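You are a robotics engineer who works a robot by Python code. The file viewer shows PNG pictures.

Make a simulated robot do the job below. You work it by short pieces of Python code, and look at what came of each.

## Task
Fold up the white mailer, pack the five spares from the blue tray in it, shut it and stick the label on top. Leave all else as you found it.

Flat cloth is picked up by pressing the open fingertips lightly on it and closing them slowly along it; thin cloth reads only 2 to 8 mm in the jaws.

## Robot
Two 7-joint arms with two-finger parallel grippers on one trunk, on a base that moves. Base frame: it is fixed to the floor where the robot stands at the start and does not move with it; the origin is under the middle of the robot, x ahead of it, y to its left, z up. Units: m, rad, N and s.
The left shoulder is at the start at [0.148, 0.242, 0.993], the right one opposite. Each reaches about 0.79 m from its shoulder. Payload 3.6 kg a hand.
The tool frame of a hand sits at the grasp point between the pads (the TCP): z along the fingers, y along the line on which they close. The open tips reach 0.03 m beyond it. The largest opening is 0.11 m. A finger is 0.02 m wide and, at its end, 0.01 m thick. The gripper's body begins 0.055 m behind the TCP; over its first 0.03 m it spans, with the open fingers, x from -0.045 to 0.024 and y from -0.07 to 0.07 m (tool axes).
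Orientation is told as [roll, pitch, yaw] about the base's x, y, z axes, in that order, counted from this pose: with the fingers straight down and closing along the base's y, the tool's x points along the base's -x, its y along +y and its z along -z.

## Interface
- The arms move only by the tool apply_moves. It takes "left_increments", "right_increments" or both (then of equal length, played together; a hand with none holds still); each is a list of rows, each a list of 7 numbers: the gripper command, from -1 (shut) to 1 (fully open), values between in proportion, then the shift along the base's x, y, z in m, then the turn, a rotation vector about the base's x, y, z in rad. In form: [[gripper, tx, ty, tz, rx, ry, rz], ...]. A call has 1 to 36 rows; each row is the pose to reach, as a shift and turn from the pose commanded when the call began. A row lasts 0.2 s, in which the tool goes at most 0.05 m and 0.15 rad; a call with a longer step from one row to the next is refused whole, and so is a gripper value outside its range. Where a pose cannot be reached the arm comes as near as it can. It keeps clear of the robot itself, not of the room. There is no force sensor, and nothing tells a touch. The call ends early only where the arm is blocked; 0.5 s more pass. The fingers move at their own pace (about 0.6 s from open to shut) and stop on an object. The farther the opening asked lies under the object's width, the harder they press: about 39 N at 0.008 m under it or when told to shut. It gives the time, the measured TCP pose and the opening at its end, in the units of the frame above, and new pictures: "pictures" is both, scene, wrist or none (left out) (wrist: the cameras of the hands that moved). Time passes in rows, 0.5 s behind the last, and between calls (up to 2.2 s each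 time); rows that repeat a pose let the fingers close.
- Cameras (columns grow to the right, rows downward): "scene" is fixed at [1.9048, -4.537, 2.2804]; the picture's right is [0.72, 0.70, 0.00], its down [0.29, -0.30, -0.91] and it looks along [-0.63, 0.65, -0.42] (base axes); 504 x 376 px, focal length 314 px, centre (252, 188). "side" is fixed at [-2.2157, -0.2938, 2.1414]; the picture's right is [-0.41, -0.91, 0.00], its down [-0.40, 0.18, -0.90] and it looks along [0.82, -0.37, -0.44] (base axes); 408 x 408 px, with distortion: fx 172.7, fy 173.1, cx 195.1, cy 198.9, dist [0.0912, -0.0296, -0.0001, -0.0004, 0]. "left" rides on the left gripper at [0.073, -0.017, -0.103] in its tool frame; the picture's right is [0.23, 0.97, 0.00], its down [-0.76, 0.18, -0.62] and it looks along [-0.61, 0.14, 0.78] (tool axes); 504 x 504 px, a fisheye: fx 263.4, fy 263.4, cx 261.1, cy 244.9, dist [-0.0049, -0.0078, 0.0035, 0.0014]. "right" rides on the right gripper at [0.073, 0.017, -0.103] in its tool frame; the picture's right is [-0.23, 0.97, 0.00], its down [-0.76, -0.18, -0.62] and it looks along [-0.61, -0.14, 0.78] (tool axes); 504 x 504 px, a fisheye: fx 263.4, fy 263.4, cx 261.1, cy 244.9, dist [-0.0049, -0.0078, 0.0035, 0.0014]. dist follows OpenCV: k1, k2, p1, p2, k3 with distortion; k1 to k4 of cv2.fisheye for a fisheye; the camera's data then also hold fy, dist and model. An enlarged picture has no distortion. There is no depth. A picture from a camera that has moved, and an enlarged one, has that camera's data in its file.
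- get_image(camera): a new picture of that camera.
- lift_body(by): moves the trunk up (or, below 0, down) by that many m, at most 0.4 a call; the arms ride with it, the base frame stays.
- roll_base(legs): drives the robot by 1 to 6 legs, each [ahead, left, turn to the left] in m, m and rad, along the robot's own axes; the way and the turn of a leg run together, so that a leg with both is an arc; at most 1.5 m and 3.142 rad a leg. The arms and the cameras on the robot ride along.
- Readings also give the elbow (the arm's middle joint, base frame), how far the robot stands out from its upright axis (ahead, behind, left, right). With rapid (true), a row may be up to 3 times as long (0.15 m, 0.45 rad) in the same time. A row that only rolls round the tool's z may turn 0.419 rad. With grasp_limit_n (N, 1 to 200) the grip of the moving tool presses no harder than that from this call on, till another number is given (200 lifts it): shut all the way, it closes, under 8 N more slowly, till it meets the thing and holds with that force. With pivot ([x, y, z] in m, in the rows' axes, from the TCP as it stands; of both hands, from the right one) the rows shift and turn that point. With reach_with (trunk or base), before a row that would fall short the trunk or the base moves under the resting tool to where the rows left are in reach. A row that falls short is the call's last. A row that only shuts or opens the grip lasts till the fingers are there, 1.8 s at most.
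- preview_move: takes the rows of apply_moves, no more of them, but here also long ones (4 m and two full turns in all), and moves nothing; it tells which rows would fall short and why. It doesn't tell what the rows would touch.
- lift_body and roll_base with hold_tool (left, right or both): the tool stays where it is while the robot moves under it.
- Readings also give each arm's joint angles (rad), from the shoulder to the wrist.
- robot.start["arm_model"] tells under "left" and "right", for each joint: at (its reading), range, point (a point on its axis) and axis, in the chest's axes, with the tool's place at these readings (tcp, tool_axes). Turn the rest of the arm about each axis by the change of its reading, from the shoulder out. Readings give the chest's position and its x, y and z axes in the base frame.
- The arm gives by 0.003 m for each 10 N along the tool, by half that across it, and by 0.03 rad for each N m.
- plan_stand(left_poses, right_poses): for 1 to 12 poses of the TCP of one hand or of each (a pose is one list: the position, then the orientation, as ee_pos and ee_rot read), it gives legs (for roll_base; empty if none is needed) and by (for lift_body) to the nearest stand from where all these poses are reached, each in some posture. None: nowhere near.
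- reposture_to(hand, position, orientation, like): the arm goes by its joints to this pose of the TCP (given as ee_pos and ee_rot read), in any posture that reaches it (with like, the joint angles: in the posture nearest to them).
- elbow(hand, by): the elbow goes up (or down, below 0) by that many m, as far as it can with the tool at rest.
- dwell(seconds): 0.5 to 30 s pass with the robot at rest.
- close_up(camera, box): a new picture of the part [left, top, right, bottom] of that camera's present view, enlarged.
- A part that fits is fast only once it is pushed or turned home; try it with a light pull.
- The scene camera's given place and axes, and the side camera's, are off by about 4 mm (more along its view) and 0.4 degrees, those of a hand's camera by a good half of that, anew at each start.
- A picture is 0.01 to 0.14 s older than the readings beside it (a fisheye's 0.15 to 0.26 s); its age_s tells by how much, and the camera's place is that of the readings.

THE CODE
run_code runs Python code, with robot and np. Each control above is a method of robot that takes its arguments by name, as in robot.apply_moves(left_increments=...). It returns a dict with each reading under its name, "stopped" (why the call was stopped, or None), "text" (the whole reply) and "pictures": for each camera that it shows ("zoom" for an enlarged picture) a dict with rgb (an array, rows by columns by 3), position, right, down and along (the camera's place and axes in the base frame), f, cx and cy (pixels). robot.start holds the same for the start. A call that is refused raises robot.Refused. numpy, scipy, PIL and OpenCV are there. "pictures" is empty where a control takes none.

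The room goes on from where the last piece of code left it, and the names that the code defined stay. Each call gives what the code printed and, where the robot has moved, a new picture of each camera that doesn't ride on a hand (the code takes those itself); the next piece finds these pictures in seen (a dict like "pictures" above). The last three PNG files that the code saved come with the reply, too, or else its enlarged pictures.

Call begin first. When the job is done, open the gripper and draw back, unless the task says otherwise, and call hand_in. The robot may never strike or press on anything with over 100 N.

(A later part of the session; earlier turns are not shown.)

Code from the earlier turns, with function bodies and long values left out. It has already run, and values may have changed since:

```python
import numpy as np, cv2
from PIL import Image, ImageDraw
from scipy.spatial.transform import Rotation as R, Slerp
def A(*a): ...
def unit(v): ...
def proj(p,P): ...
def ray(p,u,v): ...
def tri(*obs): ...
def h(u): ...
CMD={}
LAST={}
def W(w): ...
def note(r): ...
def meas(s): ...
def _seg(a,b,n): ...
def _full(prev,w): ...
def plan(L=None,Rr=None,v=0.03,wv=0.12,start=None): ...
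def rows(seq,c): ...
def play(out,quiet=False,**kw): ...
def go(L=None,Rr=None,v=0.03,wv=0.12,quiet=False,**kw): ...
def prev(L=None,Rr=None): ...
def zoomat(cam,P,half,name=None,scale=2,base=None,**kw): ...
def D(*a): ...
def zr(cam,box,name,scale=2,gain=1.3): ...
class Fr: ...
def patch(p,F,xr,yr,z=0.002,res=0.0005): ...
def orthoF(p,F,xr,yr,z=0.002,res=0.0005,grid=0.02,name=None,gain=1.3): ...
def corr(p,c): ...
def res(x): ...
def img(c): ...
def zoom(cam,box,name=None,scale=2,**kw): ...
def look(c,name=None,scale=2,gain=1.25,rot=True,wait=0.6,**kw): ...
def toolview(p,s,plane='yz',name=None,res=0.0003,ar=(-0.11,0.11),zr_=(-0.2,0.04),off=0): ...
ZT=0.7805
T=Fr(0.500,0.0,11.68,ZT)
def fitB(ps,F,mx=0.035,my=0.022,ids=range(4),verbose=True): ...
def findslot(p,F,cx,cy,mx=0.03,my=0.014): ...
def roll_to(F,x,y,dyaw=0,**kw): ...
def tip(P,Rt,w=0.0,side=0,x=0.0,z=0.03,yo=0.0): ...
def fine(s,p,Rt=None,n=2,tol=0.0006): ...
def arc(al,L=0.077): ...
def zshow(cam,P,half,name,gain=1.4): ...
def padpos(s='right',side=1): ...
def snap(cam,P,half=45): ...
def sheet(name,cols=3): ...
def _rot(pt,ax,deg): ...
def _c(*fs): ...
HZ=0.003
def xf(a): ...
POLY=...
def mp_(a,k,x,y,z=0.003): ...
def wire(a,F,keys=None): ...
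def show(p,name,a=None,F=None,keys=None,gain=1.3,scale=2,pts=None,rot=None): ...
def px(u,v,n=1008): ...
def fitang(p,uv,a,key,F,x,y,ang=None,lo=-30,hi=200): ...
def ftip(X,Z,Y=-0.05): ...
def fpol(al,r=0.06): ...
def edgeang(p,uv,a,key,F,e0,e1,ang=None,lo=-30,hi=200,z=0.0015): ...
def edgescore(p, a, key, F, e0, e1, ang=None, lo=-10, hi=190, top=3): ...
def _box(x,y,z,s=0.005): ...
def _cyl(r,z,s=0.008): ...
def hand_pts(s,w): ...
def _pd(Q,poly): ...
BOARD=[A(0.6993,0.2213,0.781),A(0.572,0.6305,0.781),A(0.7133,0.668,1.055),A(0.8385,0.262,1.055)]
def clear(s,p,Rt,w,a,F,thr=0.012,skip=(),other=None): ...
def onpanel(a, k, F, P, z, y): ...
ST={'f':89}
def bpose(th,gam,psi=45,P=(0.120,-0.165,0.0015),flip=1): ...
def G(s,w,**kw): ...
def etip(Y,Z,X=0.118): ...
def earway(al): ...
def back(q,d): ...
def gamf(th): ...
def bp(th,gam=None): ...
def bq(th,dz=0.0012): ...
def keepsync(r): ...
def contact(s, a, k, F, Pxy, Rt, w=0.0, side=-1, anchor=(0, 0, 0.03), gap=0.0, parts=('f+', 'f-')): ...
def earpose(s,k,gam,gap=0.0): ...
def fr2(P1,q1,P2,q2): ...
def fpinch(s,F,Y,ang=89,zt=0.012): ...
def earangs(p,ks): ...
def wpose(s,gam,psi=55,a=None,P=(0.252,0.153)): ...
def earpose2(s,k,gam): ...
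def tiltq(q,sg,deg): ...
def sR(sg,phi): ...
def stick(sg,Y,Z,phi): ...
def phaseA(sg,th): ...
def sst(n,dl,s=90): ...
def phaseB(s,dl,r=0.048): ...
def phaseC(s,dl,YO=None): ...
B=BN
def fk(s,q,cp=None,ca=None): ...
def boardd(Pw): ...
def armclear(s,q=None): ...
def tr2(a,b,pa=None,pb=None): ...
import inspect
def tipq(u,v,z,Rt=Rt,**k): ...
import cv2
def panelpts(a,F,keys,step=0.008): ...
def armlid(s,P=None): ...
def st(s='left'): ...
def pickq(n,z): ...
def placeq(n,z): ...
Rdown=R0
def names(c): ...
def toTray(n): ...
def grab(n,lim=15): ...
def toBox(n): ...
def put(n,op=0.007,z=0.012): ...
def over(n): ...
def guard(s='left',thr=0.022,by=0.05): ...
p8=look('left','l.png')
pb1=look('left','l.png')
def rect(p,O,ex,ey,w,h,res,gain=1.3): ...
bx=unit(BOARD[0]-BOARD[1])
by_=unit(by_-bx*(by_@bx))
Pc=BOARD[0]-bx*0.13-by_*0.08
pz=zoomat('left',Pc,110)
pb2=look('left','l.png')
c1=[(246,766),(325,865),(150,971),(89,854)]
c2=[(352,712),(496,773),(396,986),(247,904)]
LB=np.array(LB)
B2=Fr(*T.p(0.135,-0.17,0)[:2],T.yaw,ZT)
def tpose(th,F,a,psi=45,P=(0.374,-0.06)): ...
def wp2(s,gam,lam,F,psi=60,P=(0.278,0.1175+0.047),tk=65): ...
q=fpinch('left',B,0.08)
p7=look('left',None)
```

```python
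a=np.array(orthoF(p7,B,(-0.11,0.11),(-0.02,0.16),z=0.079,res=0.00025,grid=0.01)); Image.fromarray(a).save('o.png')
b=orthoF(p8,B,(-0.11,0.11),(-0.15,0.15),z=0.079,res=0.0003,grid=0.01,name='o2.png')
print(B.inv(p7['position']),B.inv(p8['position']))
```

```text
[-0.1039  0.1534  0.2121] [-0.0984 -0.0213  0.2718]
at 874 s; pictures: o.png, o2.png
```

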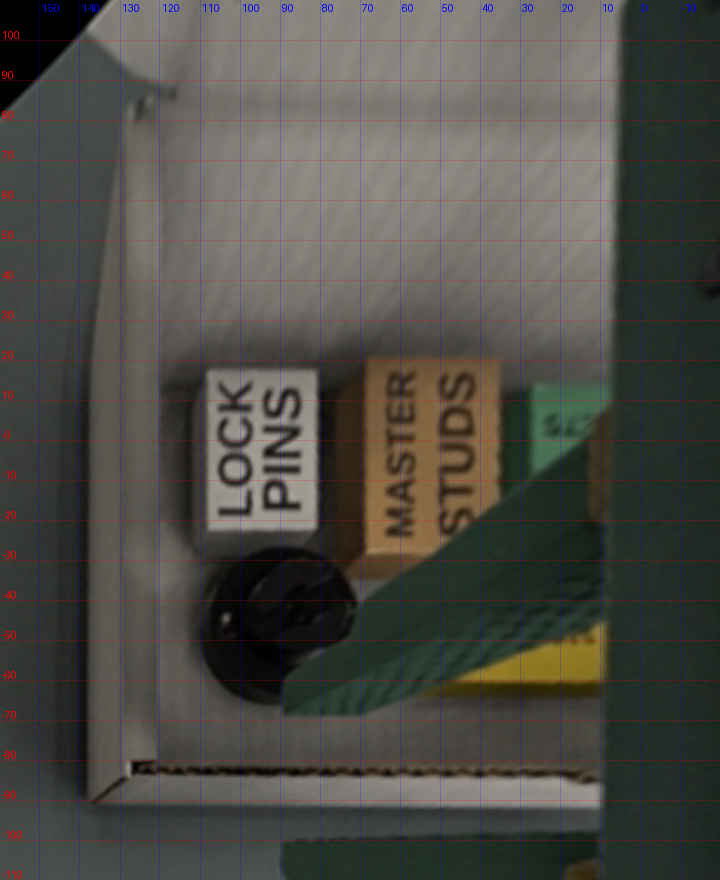

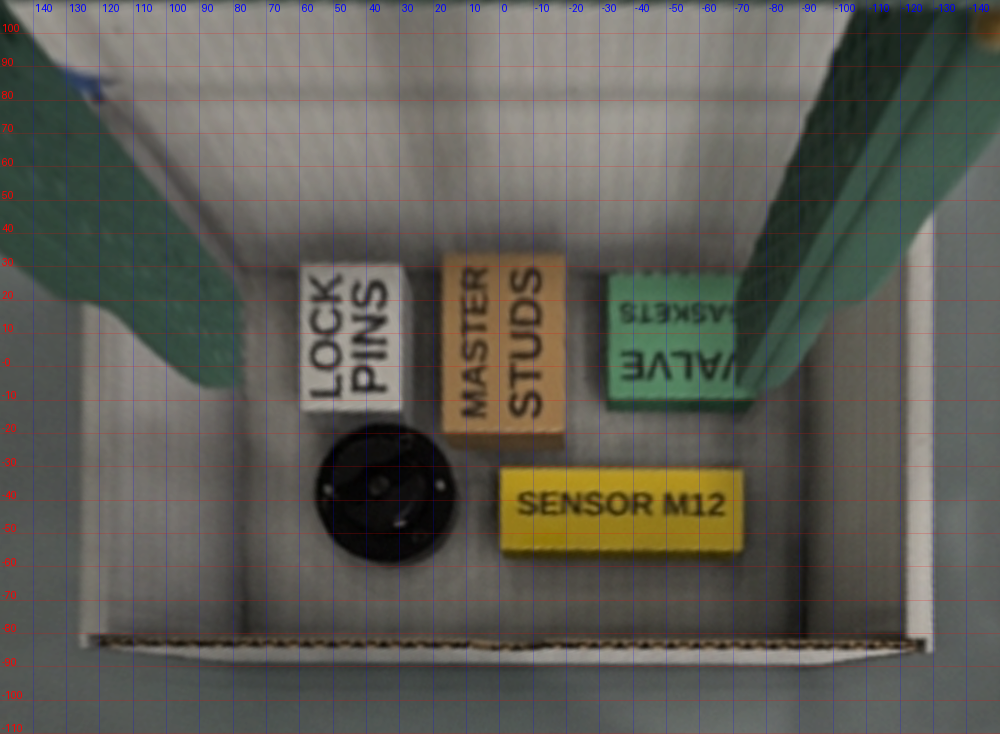

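```python
ST['f']=90
q=fpinch('left',B,0.07,ang=90,zt=0.045)
go(L=[back(q,0.05)],quiet=True); go(L=[q],v=0.01); fine('left',q['p'])
go(L=[dict(g=-1,n=5)])
offL=CMD['left']['p']-q['p']
q2=fpinch('left',B2,0.07,ang=90,zt=0.045)
go(L=[dict(q2,p=q2['p']+offL+A(0,0,0.0005))],v=0.008); fine('left',q2['p']+A(0,0,0.0003)); st()
Bold=B; B=B2; LP=panelpts(ST,B,['lid','t','wL','wR'],0.012)
# right hand comes to look
qa=dict(p=B.p(-0.10,-0.20,0.22),R=B.D(0,-35,35),w=0.11)
print(clear('right',qa['p'],qa['R'],0.11,ST,B,thr=0.04))
go(Rr=[dict(p=T.p(-0.03,-0.48,0.24),R=T.D(0,-15,40)),qa]); st('right')
pr=look('right',None); show(pr,'r.png',ST,B,['f','b','mL','mR','lid','wL','wR','t'])
```

```text
left p [ 0.6019 -0.2363  0.8546] rpy [  0.3   0.1 -78.1] w 0.0297 err mm [ 0.4 -2.  -0.9] deg [ 0.2 -0.3  0.2] q [ 1.54 -0.03 -1.57  1.48  1.94 -1.89  0.56] elb [0.5  0.04 1.06]
left fine err mm [0.2 0.1 0.1] offset [ 0.8  1.6 -0.9]
left p [ 0.6015 -0.2343  0.8551] rpy [ -0.1   0.3 -78.1] w 0.0025 err mm [-0.8 -1.6  0.5] deg [0.3 0.1 0.2] q [ 1.54 -0.02 -1.57  1.48  1.94 -1.89  0.55] elb [0.5  0.04 1.06]
left p [ 0.5718 -0.0872  0.8551] rpy [ -0.1   0.1 -78.6] w 0.0025 err mm [-0.1 -1.4 -0. ] deg [ 0.1  0.1 -0.2] q [ 1.52  0.45 -1.56  1.9   1.93 -1.89  0.49] elb [0.45 0.18 1.06]
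left fine err mm [ 0.  -0.6 -0.1] offset [0.3 1.6 0.2]
   board 0.297 lid 0.134 elb [-0.011  0.182  0.277] tcp [ 0.052 -0.101  0.075] q [ 1.52  0.45 -1.56  1.9   1.94 -1.89  0.49]
[]
right p [ 0.609  -0.3533  1.0012] rpy [  0.2 -34.7  46.6] w 0.11 err mm [-0.2  2.   0.7] deg [-0.1  0.3 -0. ] q [ 1.95  1.24 -1.65  2.5   1.65 -1.3   1.11] elb [ 0.47 -0.72  1.15]
   board 0.668 lid 0.238 elb [-0.171 -0.695  0.37 ] tcp [ 0.035 -0.368  0.221] q [ 1.95  1.24 -1.65  2.5   1.65 -1.3   1.11]
at 890 s; pictures: scene, side, r.png
```

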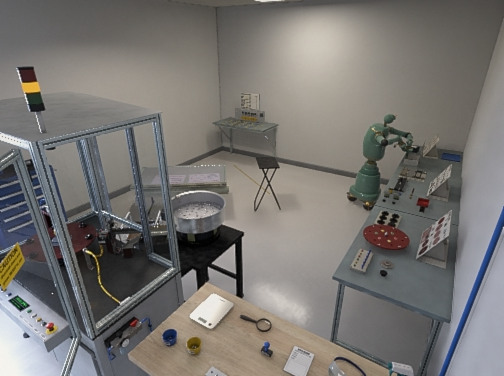

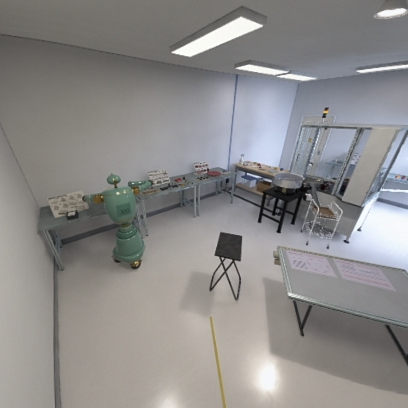

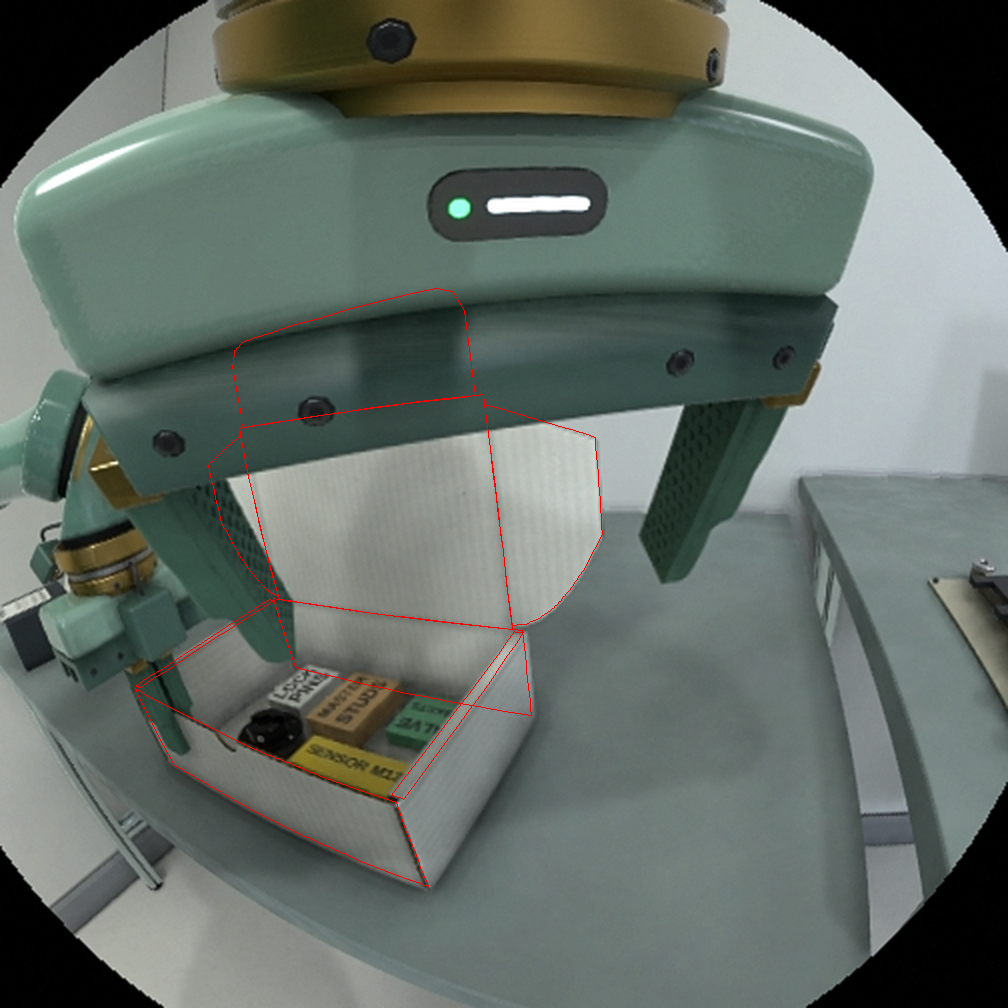

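```python
qt=tpose(0,B,ST)
wy=[dict(p=B.p(-0.03,-0.22,0.34),R=B.D(0,-35,60),w=0.04),back(qt,0.07),back(qt,0.035)]
for w_ in wy: print(clear('right',w_['p'],w_['R'],0.04,ST,B,thr=0.03))
print(prev(Rr=wy+[tpose(t_,B,ST) for t_ in (0,25,50,75,100)])['text'])
go(Rr=wy[:2]); st('right')
go(Rr=wy[2:],v=0.015); st('right')
pr=look('right',None); show(pr,'r.png',ST,B,['f','b','mL','mR','lid','wL','wR','t'])
```

```text
[]
[]
['f+-t 18', 'f--t 18']
every row is in reach
every row is in reach
right p [ 0.7827 -0.2468  1.1419] rpy [  1.4 -45.  100.6] w 0.0399 err mm [ 2.2  2.3 -1.8] deg [-0.  -0.  -0.2] q [ 1.95  0.55 -1.33  1.08  2.77 -1.79 -0.37] elb [ 0.59 -0.54  1.18]
   board 0.589 lid 0.148 elb [-0.017 -0.548  0.398] tcp [ 0.227 -0.299  0.361] q [ 1.95  0.55 -1.33  1.08  2.77 -1.79 -0.37]
right p [ 0.7754 -0.2239  1.1191] rpy [  1.4 -45.  100.6] w 0.0399 err mm [0.3 1.  0.2] deg [-0.  -0.  -0.2] q [ 1.88  0.52 -1.28  1.13  2.66 -1.72 -0.36] elb [ 0.6  -0.53  1.16]
   board 0.56 lid 0.114 elb [-0.014 -0.54   0.381] tcp [ 0.224 -0.275  0.339] q [ 1.88  0.52 -1.28  1.13  2.66 -1.72 -0.36]
at 896 s; pictures: scene, side, r.png
```

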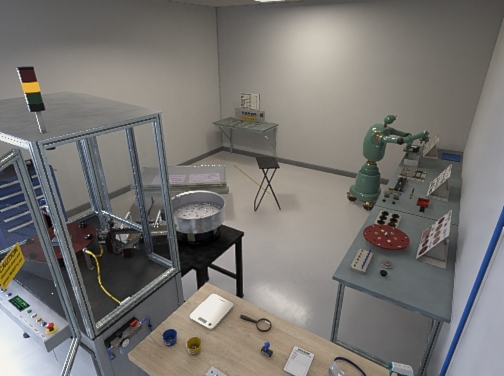

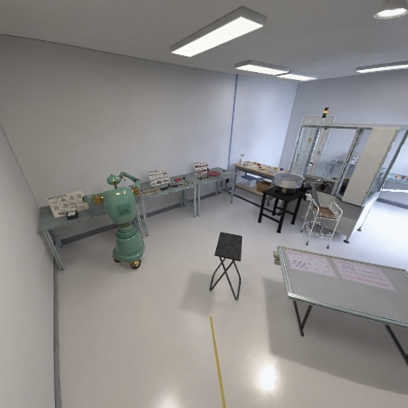

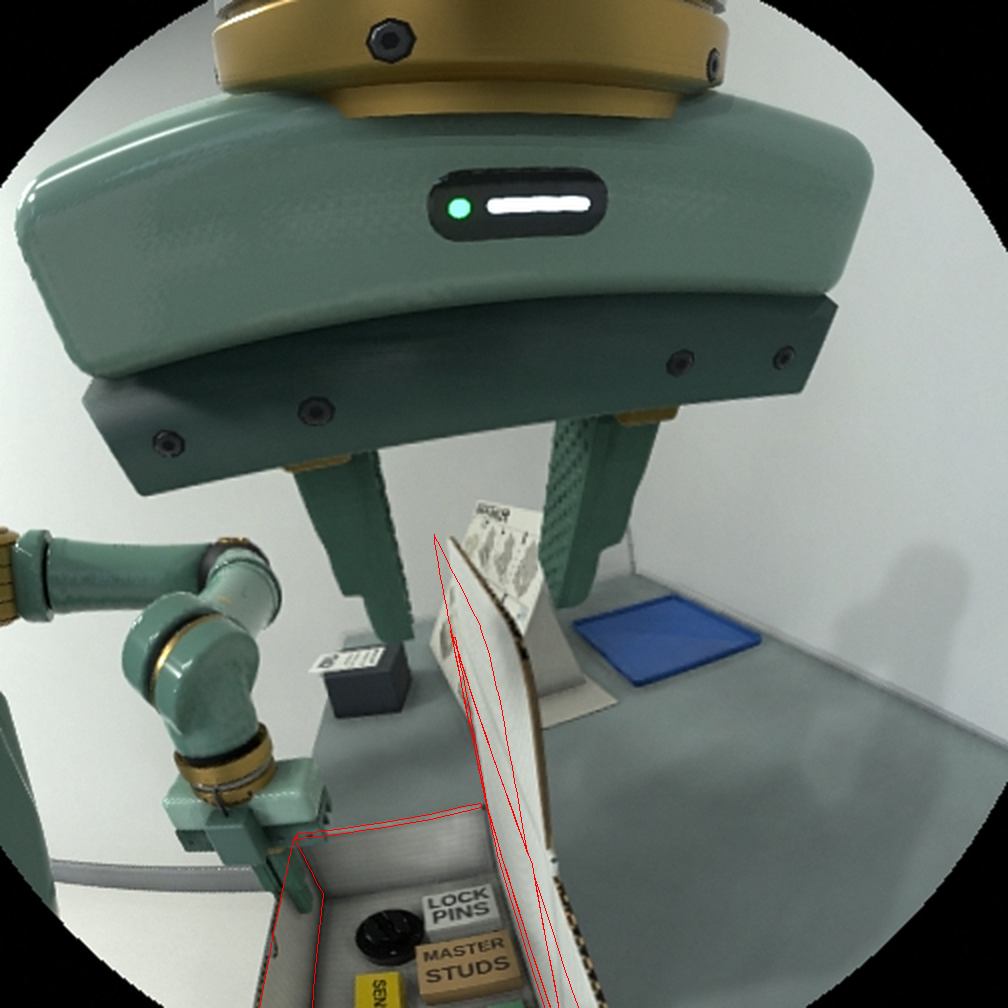

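```python
def hitB(p,u,v,axis,val,F=None):
    F=F or B
    d=np.array(ray(p,*px(u,v))); d=d[-1] if d.ndim>1 else d
    o=F.inv(p['position']); dd=F.inv(np.array(p['position'])+d)-o
    return (o+dd*(val-o[axis])/dd[axis]).round(4)
print(hitB(pr,548,848,1,-0.112),hitB(pr,534,690,1,-0.112),hitB(pr,452,540,2,0.312),hitB(pr,517,628,2,0.312),hitB(pr,559,882,1,-0.1175), hitB(pr,600,1000,1,-0.15))
for lam in (0,-1,-2,-3):
    a_=dict(ST,lid=lam); print(lam,mp_(a_,'t',0.322,-0.112,0.0015).round(4),mp_(a_,'t',0.394,-0.094,0.0015).round(4))
pz=zshow('right',B.p(0.088,-0.1,0.25),90,'z.png')
```

```text
[ 0.0938 -0.112   0.2397] [ 0.0975 -0.112   0.2968] [0.0967 0.057  0.312 ] [ 0.0973 -0.1044  0.312 ] [ 0.0945 -0.1175  0.2281] [ 0.0955 -0.15    0.1993]
0 [ 0.0872 -0.112   0.2405] [ 0.0884 -0.094   0.3125]
-1 [ 0.09   -0.112   0.2404] [ 0.0925 -0.094   0.3123]
-2 [ 0.0928 -0.112   0.2403] [ 0.0966 -0.094   0.3122]
-3 [ 0.0956 -0.112   0.2401] [ 0.1007 -0.094   0.3119]
at 896 s; pictures: z.png
```

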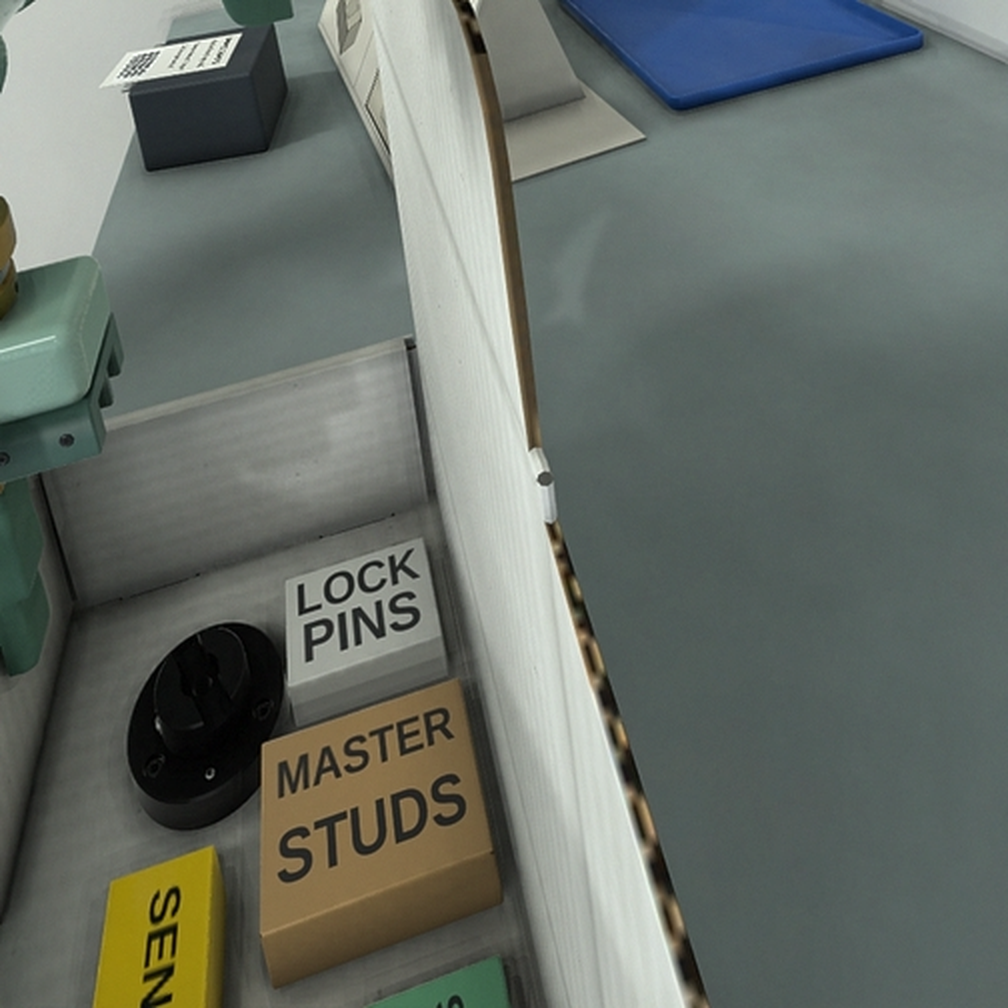

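```python
ST['lid']=-2.3
PT=(0.368,-0.06)
qt=tpose(0,B,ST,P=PT); print(clear('right',qt['p'],qt['R'],0.003,ST,B,thr=0.03))
go(Rr=[back(qt,0.035)],quiet=True); go(Rr=[qt],v=0.01); fine('right',qt['p'])
offR=CMD['right']['p']-qt['p']
go(Rr=[dict(g=-1,n=5)])
def tw(th,lam): q=tpose(th,B,dict(ST,lid=lam),P=PT); q['p']=q['p']+offR; return q
go(Rr=[tw(t_,-2.3+t_*0.04) for t_ in np.arange(5,51,5)],wv=0.06); st('right'); print(B.inv(meas('left')[0]))
pr=look('right',None); show(pr,'r.png',dict(ST,t=50,lid=-0.3),B,['f','b','mL','mR','lid','wL','wR','t'])
```

```text
['f+-t 0', 'f--t 0']
right p [ 0.78   -0.1987  1.0893] rpy [  5.  -44.8  98.3] w 0.0399 err mm [1.4 0.2 1.5] deg [-0.1  0.2  0.2] q [ 1.77  0.43 -1.17  1.07  2.57 -1.77 -0.32] elb [ 0.6  -0.5   1.13]
right fine err mm [ 1.  -0.3  1. ] offset [-0.6 -1.4 -0.4]
right p [ 0.7799 -0.1998  1.0887] rpy [  4.7 -45.1  98.2] w 0.0017 err mm [2.  0.5 1.2] deg [ 0.2  0.1 -0.2] q [ 1.76  0.44 -1.17  1.09  2.56 -1.76 -0.32] elb [ 0.6  -0.51  1.13]
right p [ 0.7185 -0.2108  1.0673] rpy [-57.6 -28.1 138.5] w 0.002 err mm [-0.7  1.7  2.3] deg [-0.2  0.5  0.2] q [ 1.41  0.8  -1.01  2.02  1.52 -1.03 -0.5 ] elb [ 0.56 -0.62  1.06]
   board 0.561 lid 0.104 elb [-0.069 -0.619  0.275] tcp [ 0.171 -0.251  0.287] q [ 1.41  0.8  -1.01  2.02  1.52 -1.03 -0.5 ]
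[-0.0843  0.0703  0.0749]
at 907 s; pictures: scene, side, r.png
```

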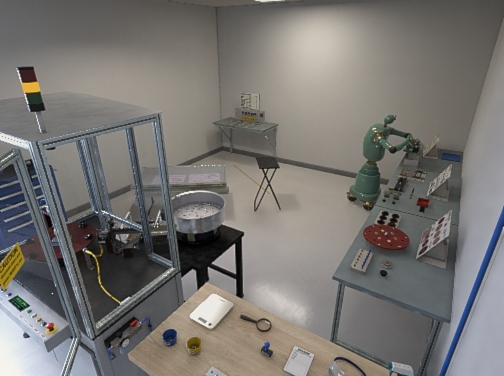

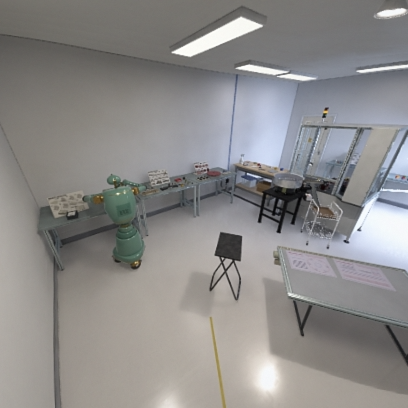

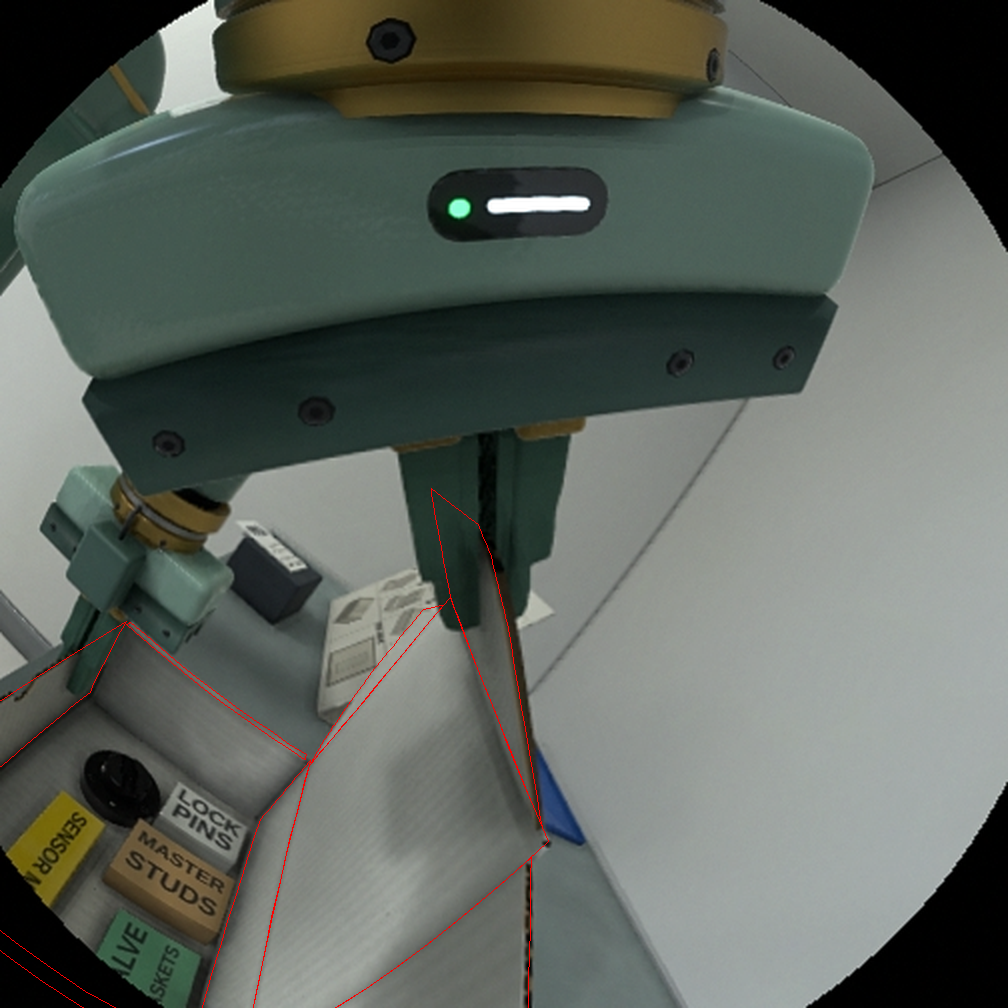

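```python
go(Rr=[tw(t_,-0.3) for t_ in np.arange(55,81,5)],wv=0.06); st('right')
go(Rr=[tw(t_,-0.3) for t_ in (85,90,95,99,102)],wv=0.06); st('right')
pr=look('right',None); show(pr,'r0.png',dict(ST,t=102,lid=-0.3),B,['f','b','mL','mR','lid','wL','wR','t'])
go(Rr=[tw(t_,-1) for t_ in (97,90,83,76,70,67)],wv=0.08)
go(Rr=[dict(w=0.04,n=4)],quiet=True)
go(Rr=[back(tw(67,-1),0.05)],v=0.015); st('right')
pr=look('right',None); show(pr,'r.png',dict(ST,t=67,lid=-1),B,['f','b','mL','mR','lid','wL','wR','t'])
```

```text
right p [ 0.7049 -0.2153  1.0346] rpy [-81.6  -8.1 146.3] w 0.002 err mm [0.8 0.3 0.8] deg [-0.2  0.3  0.2] q [ 1.01  0.83 -0.9   2.19  0.72 -0.66 -0.65] elb [ 0.51 -0.64  0.98]
   board 0.557 lid 0.125 elb [-0.12  -0.625  0.2  ] tcp [ 0.157 -0.252  0.254] q [ 1.01  0.83 -0.9   2.19  0.72 -0.66 -0.65]
right p [ 0.7035 -0.2147  1.008 ] rpy [-97.1   7.2 146.3] w 0.002 err mm [-0.4  0.9 -0.1] deg [-0.2  0.6  0. ] q [ 0.71  0.73 -0.77  2.1   0.2  -0.26 -0.88] elb [ 0.47 -0.62  0.92]
   board 0.541 lid 0.115 elb [-0.157 -0.602  0.14 ] tcp [ 0.156 -0.251  0.228] q [ 0.71  0.73 -0.77  2.1   0.2  -0.26 -0.88]
right p [ 0.7114 -0.2129  1.049 ] rpy [-71.7 -17.4 143.8] w 0.002 err mm [0.5 1.3 0.1] deg [-0. -0. -0.] q [ 1.23  0.84 -0.98  2.15  1.07 -0.81 -0.55] elb [ 0.53 -0.63  1.02]
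right p [ 0.688  -0.2543  1.065 ] rpy [-71.5 -17.4 143.8] w 0.0401 err mm [1.3 1.  1.1] deg [-0.2  0.2  0. ] q [ 1.23  1.01 -0.94  2.28  1.15 -0.78 -0.55] elb [ 0.51 -0.68  1.04]
   board 0.608 lid 0.162 elb [-0.13  -0.665  0.262] tcp [ 0.133 -0.287  0.284] q [ 1.23  1.01 -0.94  2.28  1.15 -0.78 -0.55]
at 919 s; pictures: scene, side, r0.png, r.png
```

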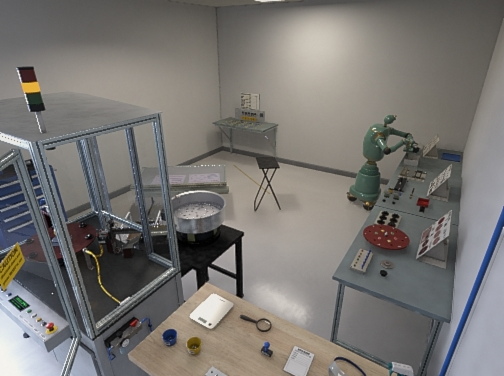

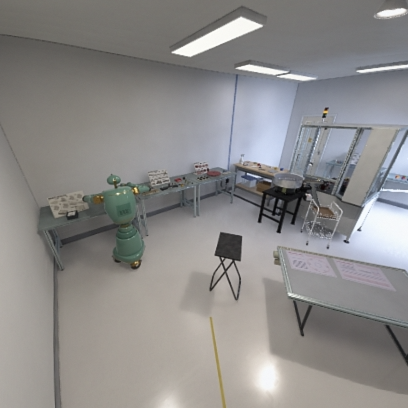

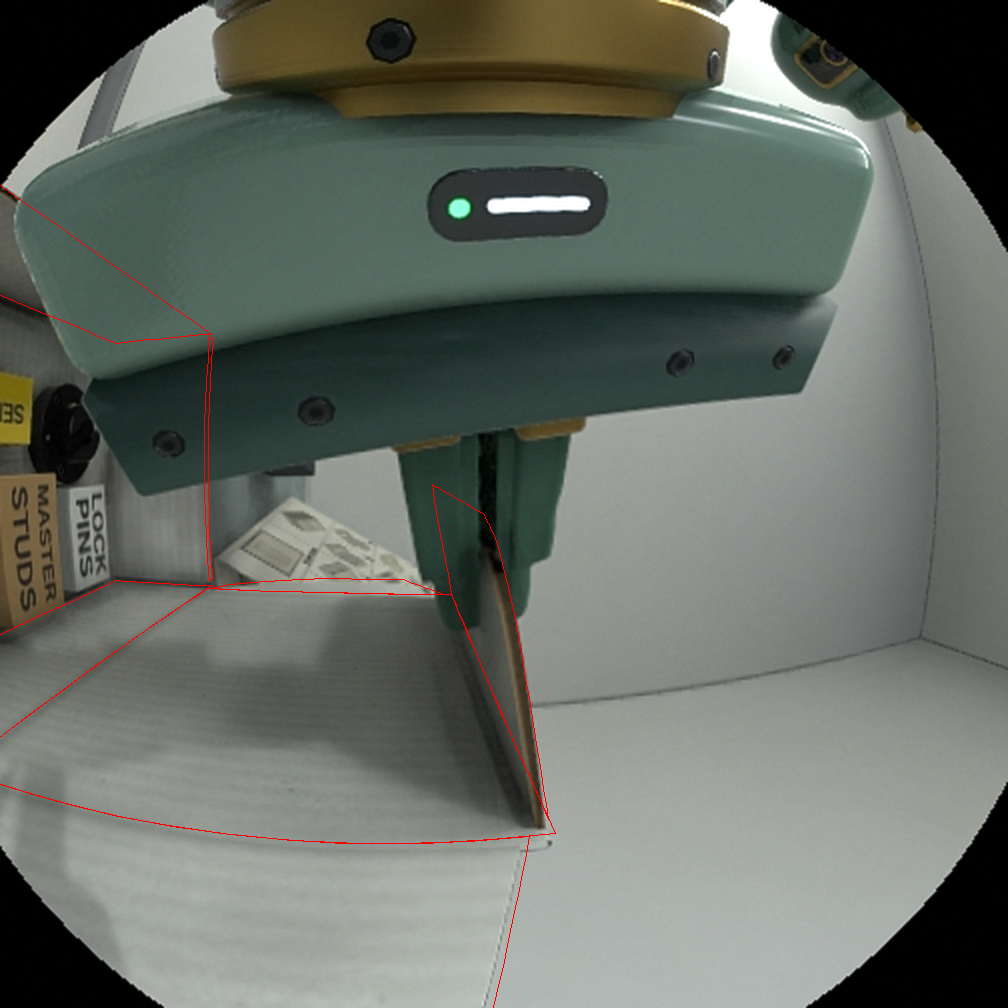

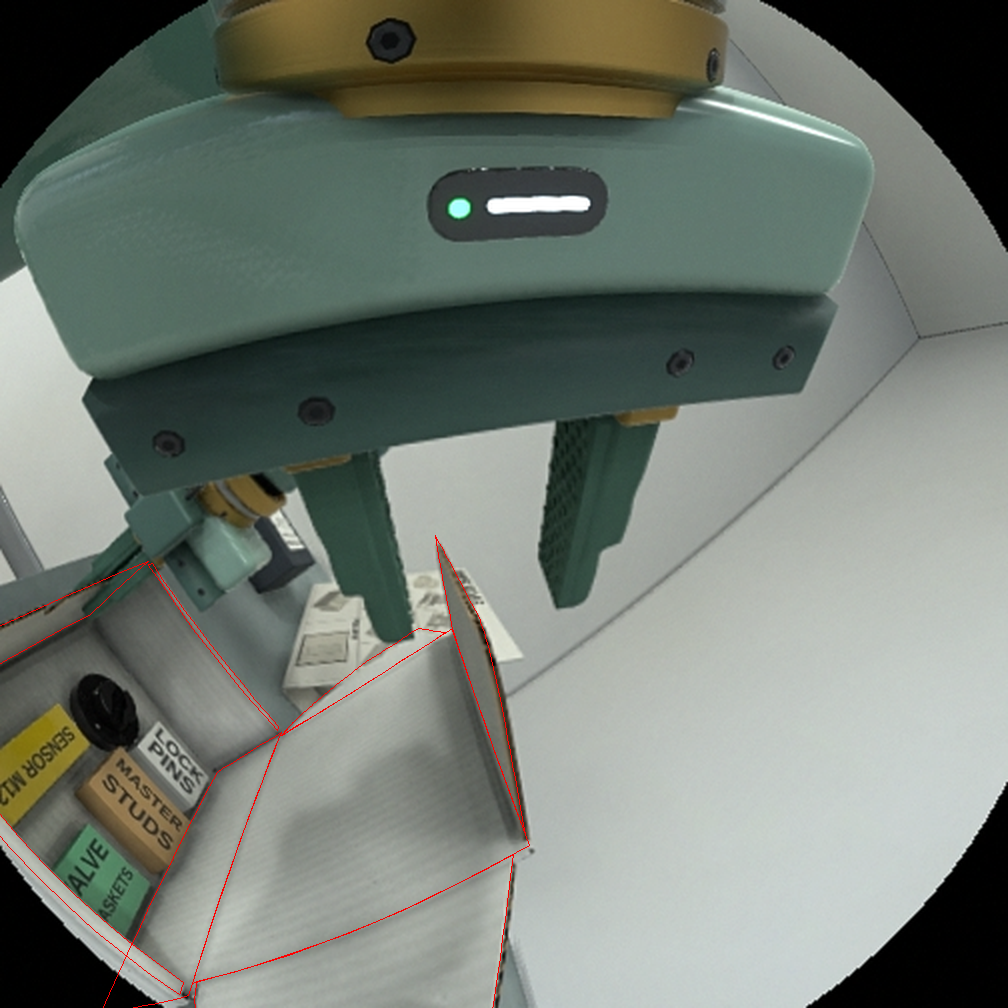

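```python
ST.update(t=67,lid=-1.5); LP=panelpts(ST,B,['lid','t','wL','wR'],0.012)
PSI=57; PW=(0.279,0.1175+0.048)
def wq(s,gam,lam): return wp2(s,gam,lam,B,psi=PSI,P=PW,tk=67)
for gam,lam in ((0,0),(45,0),(80,0),(94,0),(94,30),(92,55)):
    for s in ('left','right'):
        q,a_=wq(s,gam,lam); print(s,gam,lam,B.inv(q['p']).round(3),clear(s,q['p'],q['R'],0.003,a_,B,thr=0.02))
qL=wq('left',-4.5,-1.5)[0]; qR=wq('right',0,-1.5)[0]
go(L=[dict(w=0.03,n=4)],quiet=True)
go(L=[dict(d=A(0,0,0.07))],v=0.015,quiet=True)
wl=[dict(p=B.p(-0.07,0.19,0.24),R=B.D(0,-15,-90),w=0.04),dict(back(qL,0.07),p=back(qL,0.07)['p']+B.v(-0.05,0,0)),back(qL,0.07),back(qL,0.035)]
wr=[dict(p=B.p(-0.03,-0.21,0.29),R=B.D(-25,-35,100),w=0.04),dict(back(qR,0.07),p=back(qR,0.07)['p']+B.v(-0.05,0,0)),back(qR,0.07),back(qR,0.035)]
for s,ww in (('left',wl),('right',wr)):
    for w_ in ww: print(s,B.inv(w_['p']).round(3),clear(s,w_['p'],w_['R'],0.04,ST,B,thr=0.03))
seq=[(0,-1.5),(30,0),(60,0),(94,0),(94,20),(93,40),(92,55)]
print(prev(L=wl+[wq('left',*x)[0] for x in seq],Rr=wr+[wq('right',*x)[0] for x in seq])['text'])
print((CMD['right']['R'].inv()*wr[0]['R']).magnitude(),(wr[1]['R'].inv()*wr[0]['R']).magnitude())
```

```text
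left 0 0 [0.087 0.182 0.223] ['f+-wL 0', 'f--wL 0']
right 0 0 [ 0.087 -0.182  0.223] ['f+-wR 0', 'f--wR 0']
left 45 0 [0.041 0.163 0.223] ['f+-wL 0', 'f--wL 0']
right 45 0 [ 0.041 -0.163  0.223] ['f+-wR 0', 'f--wR 0']
left 80 0 [0.024 0.129 0.224] ['body-t 15', 'f+-wL 0', 'f--t 18', 'f--wL 0']
right 80 0 [ 0.024 -0.129  0.224] ['body-t 15', 'f+-t 18', 'f+-wR 0', 'f--wR 0']
left 94 0 [0.023 0.113 0.224] ['body-t 10', 'f+-t 17', 'f+-wL 0', 'f--t 11', 'f--wL 0']
right 94 0 [ 0.023 -0.113  0.224] ['body-t 10', 'f+-t 11', 'f+-wR 0', 'f--t 17', 'f--wR 0']
left 94 30 [-0.042  0.113  0.173] ['body-t 10', 'f+-t 17', 'f+-wL 0', 'f--t 11', 'f--wL 0']
right 94 30 [-0.042 -0.113  0.173] ['body-t 10', 'f+-t 11', 'f+-wR 0', 'f--t 17', 'f--wR 0']
left 92 55 [-0.07   0.115  0.111] ['body-t 11', 'f+-t 18', 'f+-wL 0', 'f+-mL 19', 'f--t 12', 'f--wL 0']
right 92 55 [-0.07  -0.115  0.111] ['body-t 11', 'f+-t 12', 'f+-wR 0', 'f--t 18', 'f--wR 0', 'f--mR 19']
left [-0.07  0.19  0.24] []
left [0.051 0.22  0.281] []
left [0.101 0.22  0.281] []
left [0.098 0.201 0.252] ['f+-wL 23', 'f--wL 23']
right [-0.03 -0.21  0.29] []
right [ 0.043 -0.22   0.281] []
right [ 0.093 -0.22   0.281] []
right [ 0.092 -0.201  0.252] ['f+-wR 23', 'f--wR 23']
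every row is in reach
every row is in reach
0.8049068780561004 0.41177094996679847
at 922 s; pictures: scene, side
```

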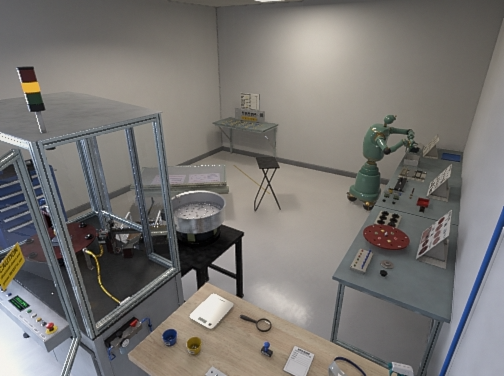

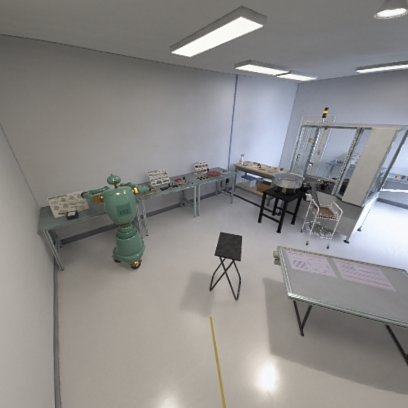

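```python
go(L=wl[:3],Rr=wr[:3],quiet=True); st(); st('right')
go(L=wl[3:],Rr=wr[3:],v=0.015); st(); st('right')
ks=['f','b','mL','mR','lid','wL','wR','t']
pl=look('left',None); show(pl,'l.png',ST,B,ks)
pr=look('right',None,wait=0); show(pr,'r.png',ST,B,ks)
```

```text
board 0.151 lid 0.168 elb [-0.019  0.219  0.354] tcp [0.236 0.047 0.28 ] q [ 1.75  0.58 -1.13  0.98  2.64 -2.16 -0.37]
   board 0.634 lid 0.169 elb [-0.028 -0.573  0.358] tcp [ 0.229 -0.387  0.283] q [ 1.79  0.64 -1.23  1.07  2.64 -2.04 -0.36]
left p [0.7221 0.0754 1.0314] rpy [ -2.9 -33.  -81.1] w 0.0398 err mm [-0.3 -1.9 -0.7] deg [ 0.2 -0.   0.2] q [ 1.68  0.58 -1.12  1.06  2.55 -2.07 -0.39] elb [0.44 0.21 1.11]
right p [ 0.798  -0.3161  1.0318] rpy [  3.  -33.1 100.1] w 0.0401 err mm [ 0.7  1.2 -0.5] deg [0.1 0.1 0.1] q [ 1.72  0.64 -1.22  1.14  2.55 -1.94 -0.38] elb [ 0.59 -0.57  1.12]
   board 0.145 lid 0.134 elb [-0.017  0.219  0.33 ] tcp [0.233 0.029 0.251] q [ 1.68  0.58 -1.12  1.06  2.55 -2.07 -0.39]
   board 0.613 lid 0.135 elb [-0.029 -0.573  0.34 ] tcp [ 0.228 -0.37   0.251] q [ 1.72  0.64 -1.22  1.14  2.55 -1.94 -0.38]
at 927 s; pictures: scene, side, l.png, r.png
```

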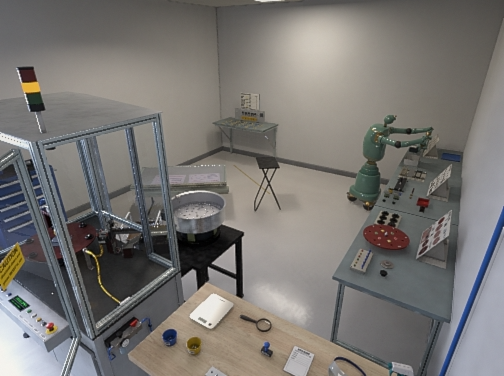

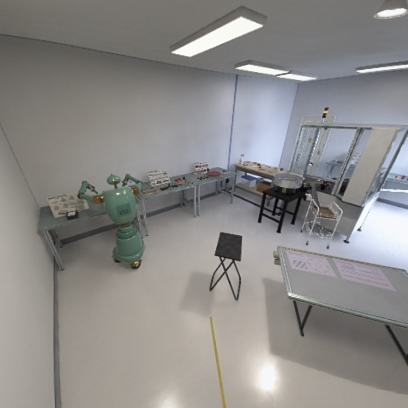

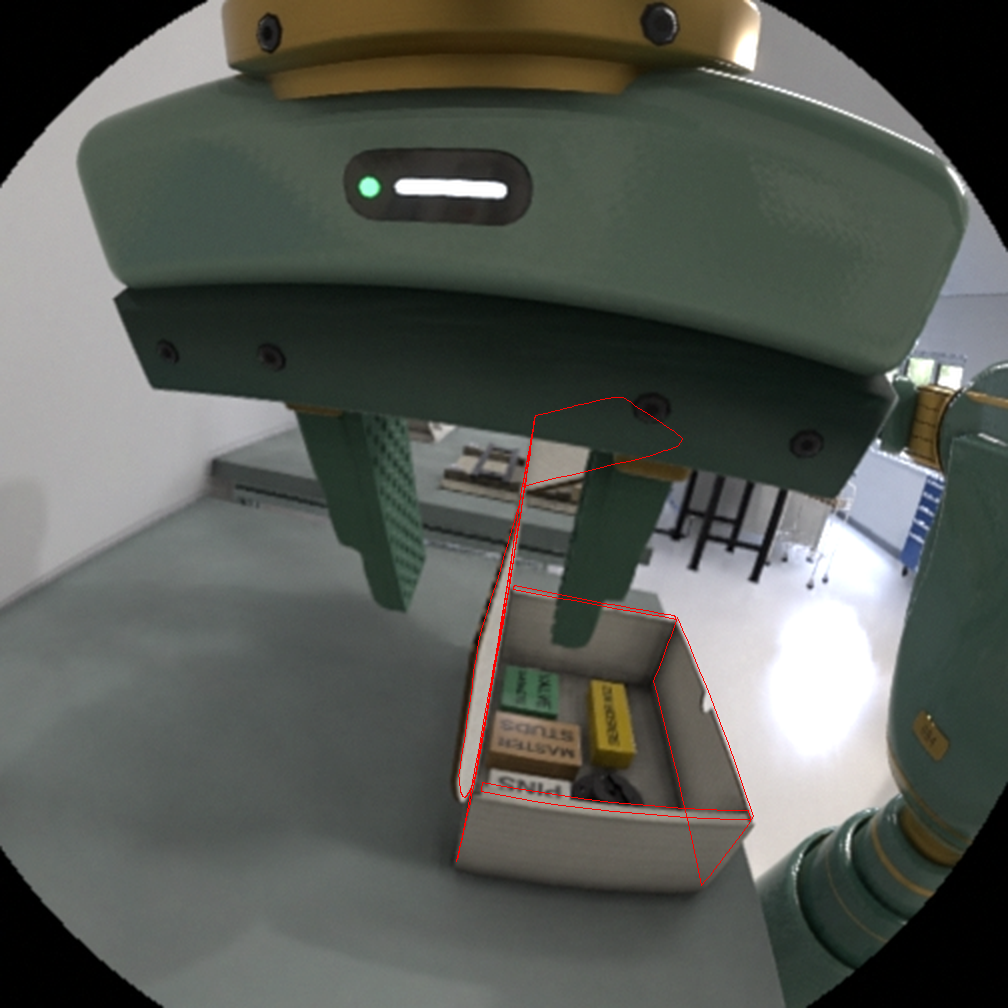

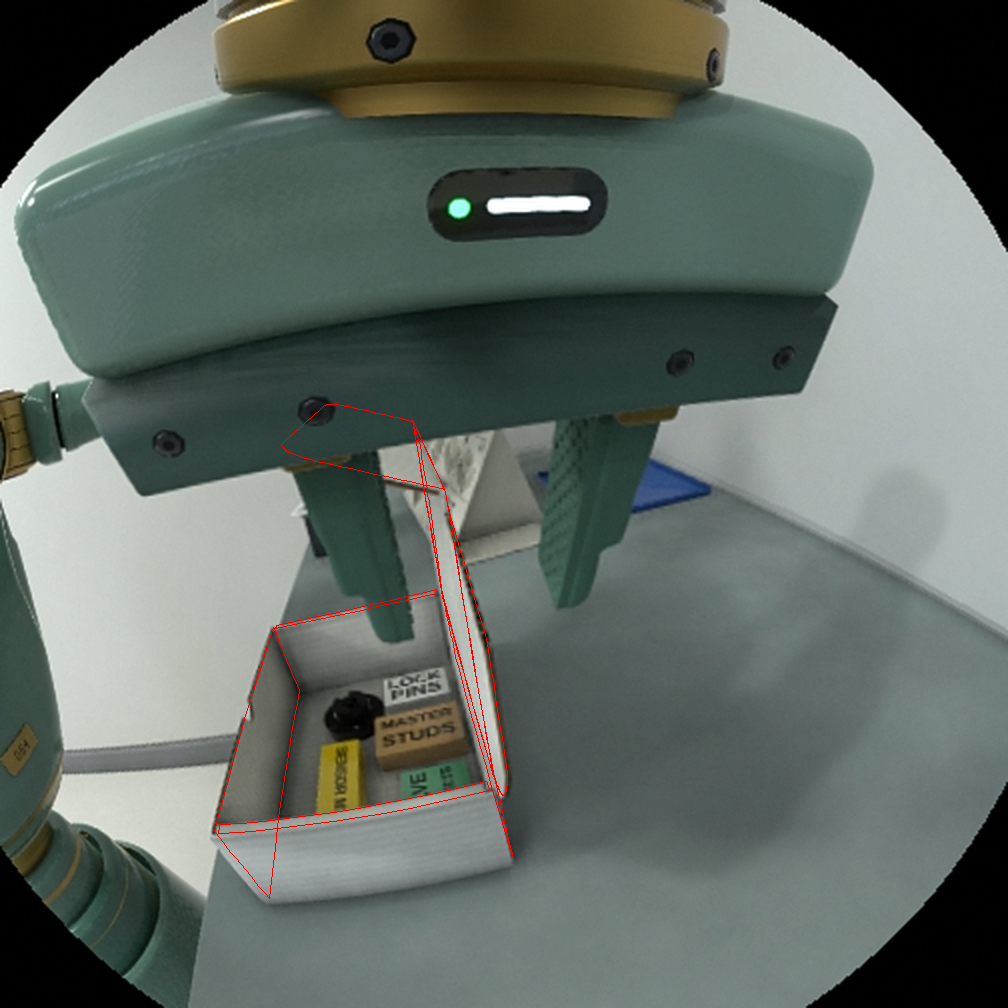

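```python
go(L=[qL],Rr=[qR],v=0.01,quiet=True)
oL=fine('left',qL['p']); oR=fine('right',qR['p'])
go(L=[dict(g=-1,n=5)],Rr=[dict(g=-1,n=5)])
def ww(s,gam,lam):
    q=wq(s,gam,lam)[0]; q['p']=q['p']+(oL if s=='left' else oR)*0.5; return q
def errs(gam,lam):
    note(robot.dwell(seconds=0.5))
    for s in ('left','right'):
        q=wq(s,gam,lam)[0]; mp,mr=meas(s)
        print('  ',s,'err B mm',((B.inv(mp)-B.inv(q['p']))*1000).round(1),'rot',np.degrees(R.from_euler('z',-T.yaw,degrees=True).apply((mr*q['R'].inv()).as_rotvec())).round(1),'w',LAST[s+'_width'],'elb',T.inv(LAST[s+'_elbow']).round(2))
gs=np.arange(5,51,5)
go(L=[ww('left',g_,-1.5) for g_ in gs],Rr=[ww('right',g_,-1.5) for g_ in gs],wv=0.06,quiet=True); errs(50,-1.5)
gs=list(np.arange(55,91,5))+[93]
go(L=[ww('left',g_,-1.5) for g_ in gs],Rr=[ww('right',g_,-1.5) for g_ in gs],wv=0.06,quiet=True); errs(93,-1.5)
a_=dict(ST,wL=93,wR=93)
pl=look('left',None); show(pl,'l.png',a_,B,ks)
pr=look('right',None,wait=0); show(pr,'r.png',a_,B,ks)
```

```text
left fine err mm [ 0.9 -0.5 -1. ] offset [ 1.8  1.6 -1.8]
right fine err mm [1.2 1.9 0.8] offset [ 0.2 -0.8  0.6]
left p [0.7246 0.0584 1.002 ] rpy [ -3.3 -33.1 -81.1] w 0.0018 err mm [-0.7 -1.3  1. ] deg [ 0.   0.2 -0.1] q [ 1.62  0.56 -1.11  1.1   2.47 -1.99 -0.42] elb [0.44 0.21 1.1 ]
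right p [ 0.7929 -0.2998  1.0037] rpy [  3.2 -33.  100. ] w 0.0019 err mm [ 0.5 -0.2  0.1] deg [0.  0.2 0. ] q [ 1.66  0.62 -1.21  1.18  2.47 -1.86 -0.4 ] elb [ 0.59 -0.57  1.1 ]
   left err B mm [-0.2 -0.3 -0.3] rot [-0.   0.1  0.1] w 0.0018 elb [-0.06  0.28  0.32]
   right err B mm [ 1.8 -0.2  0.9] rot [-0.1 -0.2  0.1] w 0.0019 elb [-0.06 -0.62  0.34]
   left err B mm [ 0.5 -0.7 -0.7] rot [ 0.   0.1 -0.2] w 0.0018 elb [-0.01  0.22  0.37]
   right err B mm [1.5 1.3 0.3] rot [-0.1  0.1  0.4] w 0.0019 elb [-0.02 -0.56  0.4 ]
at 945 s; pictures: scene, side, l.png, r.png
```

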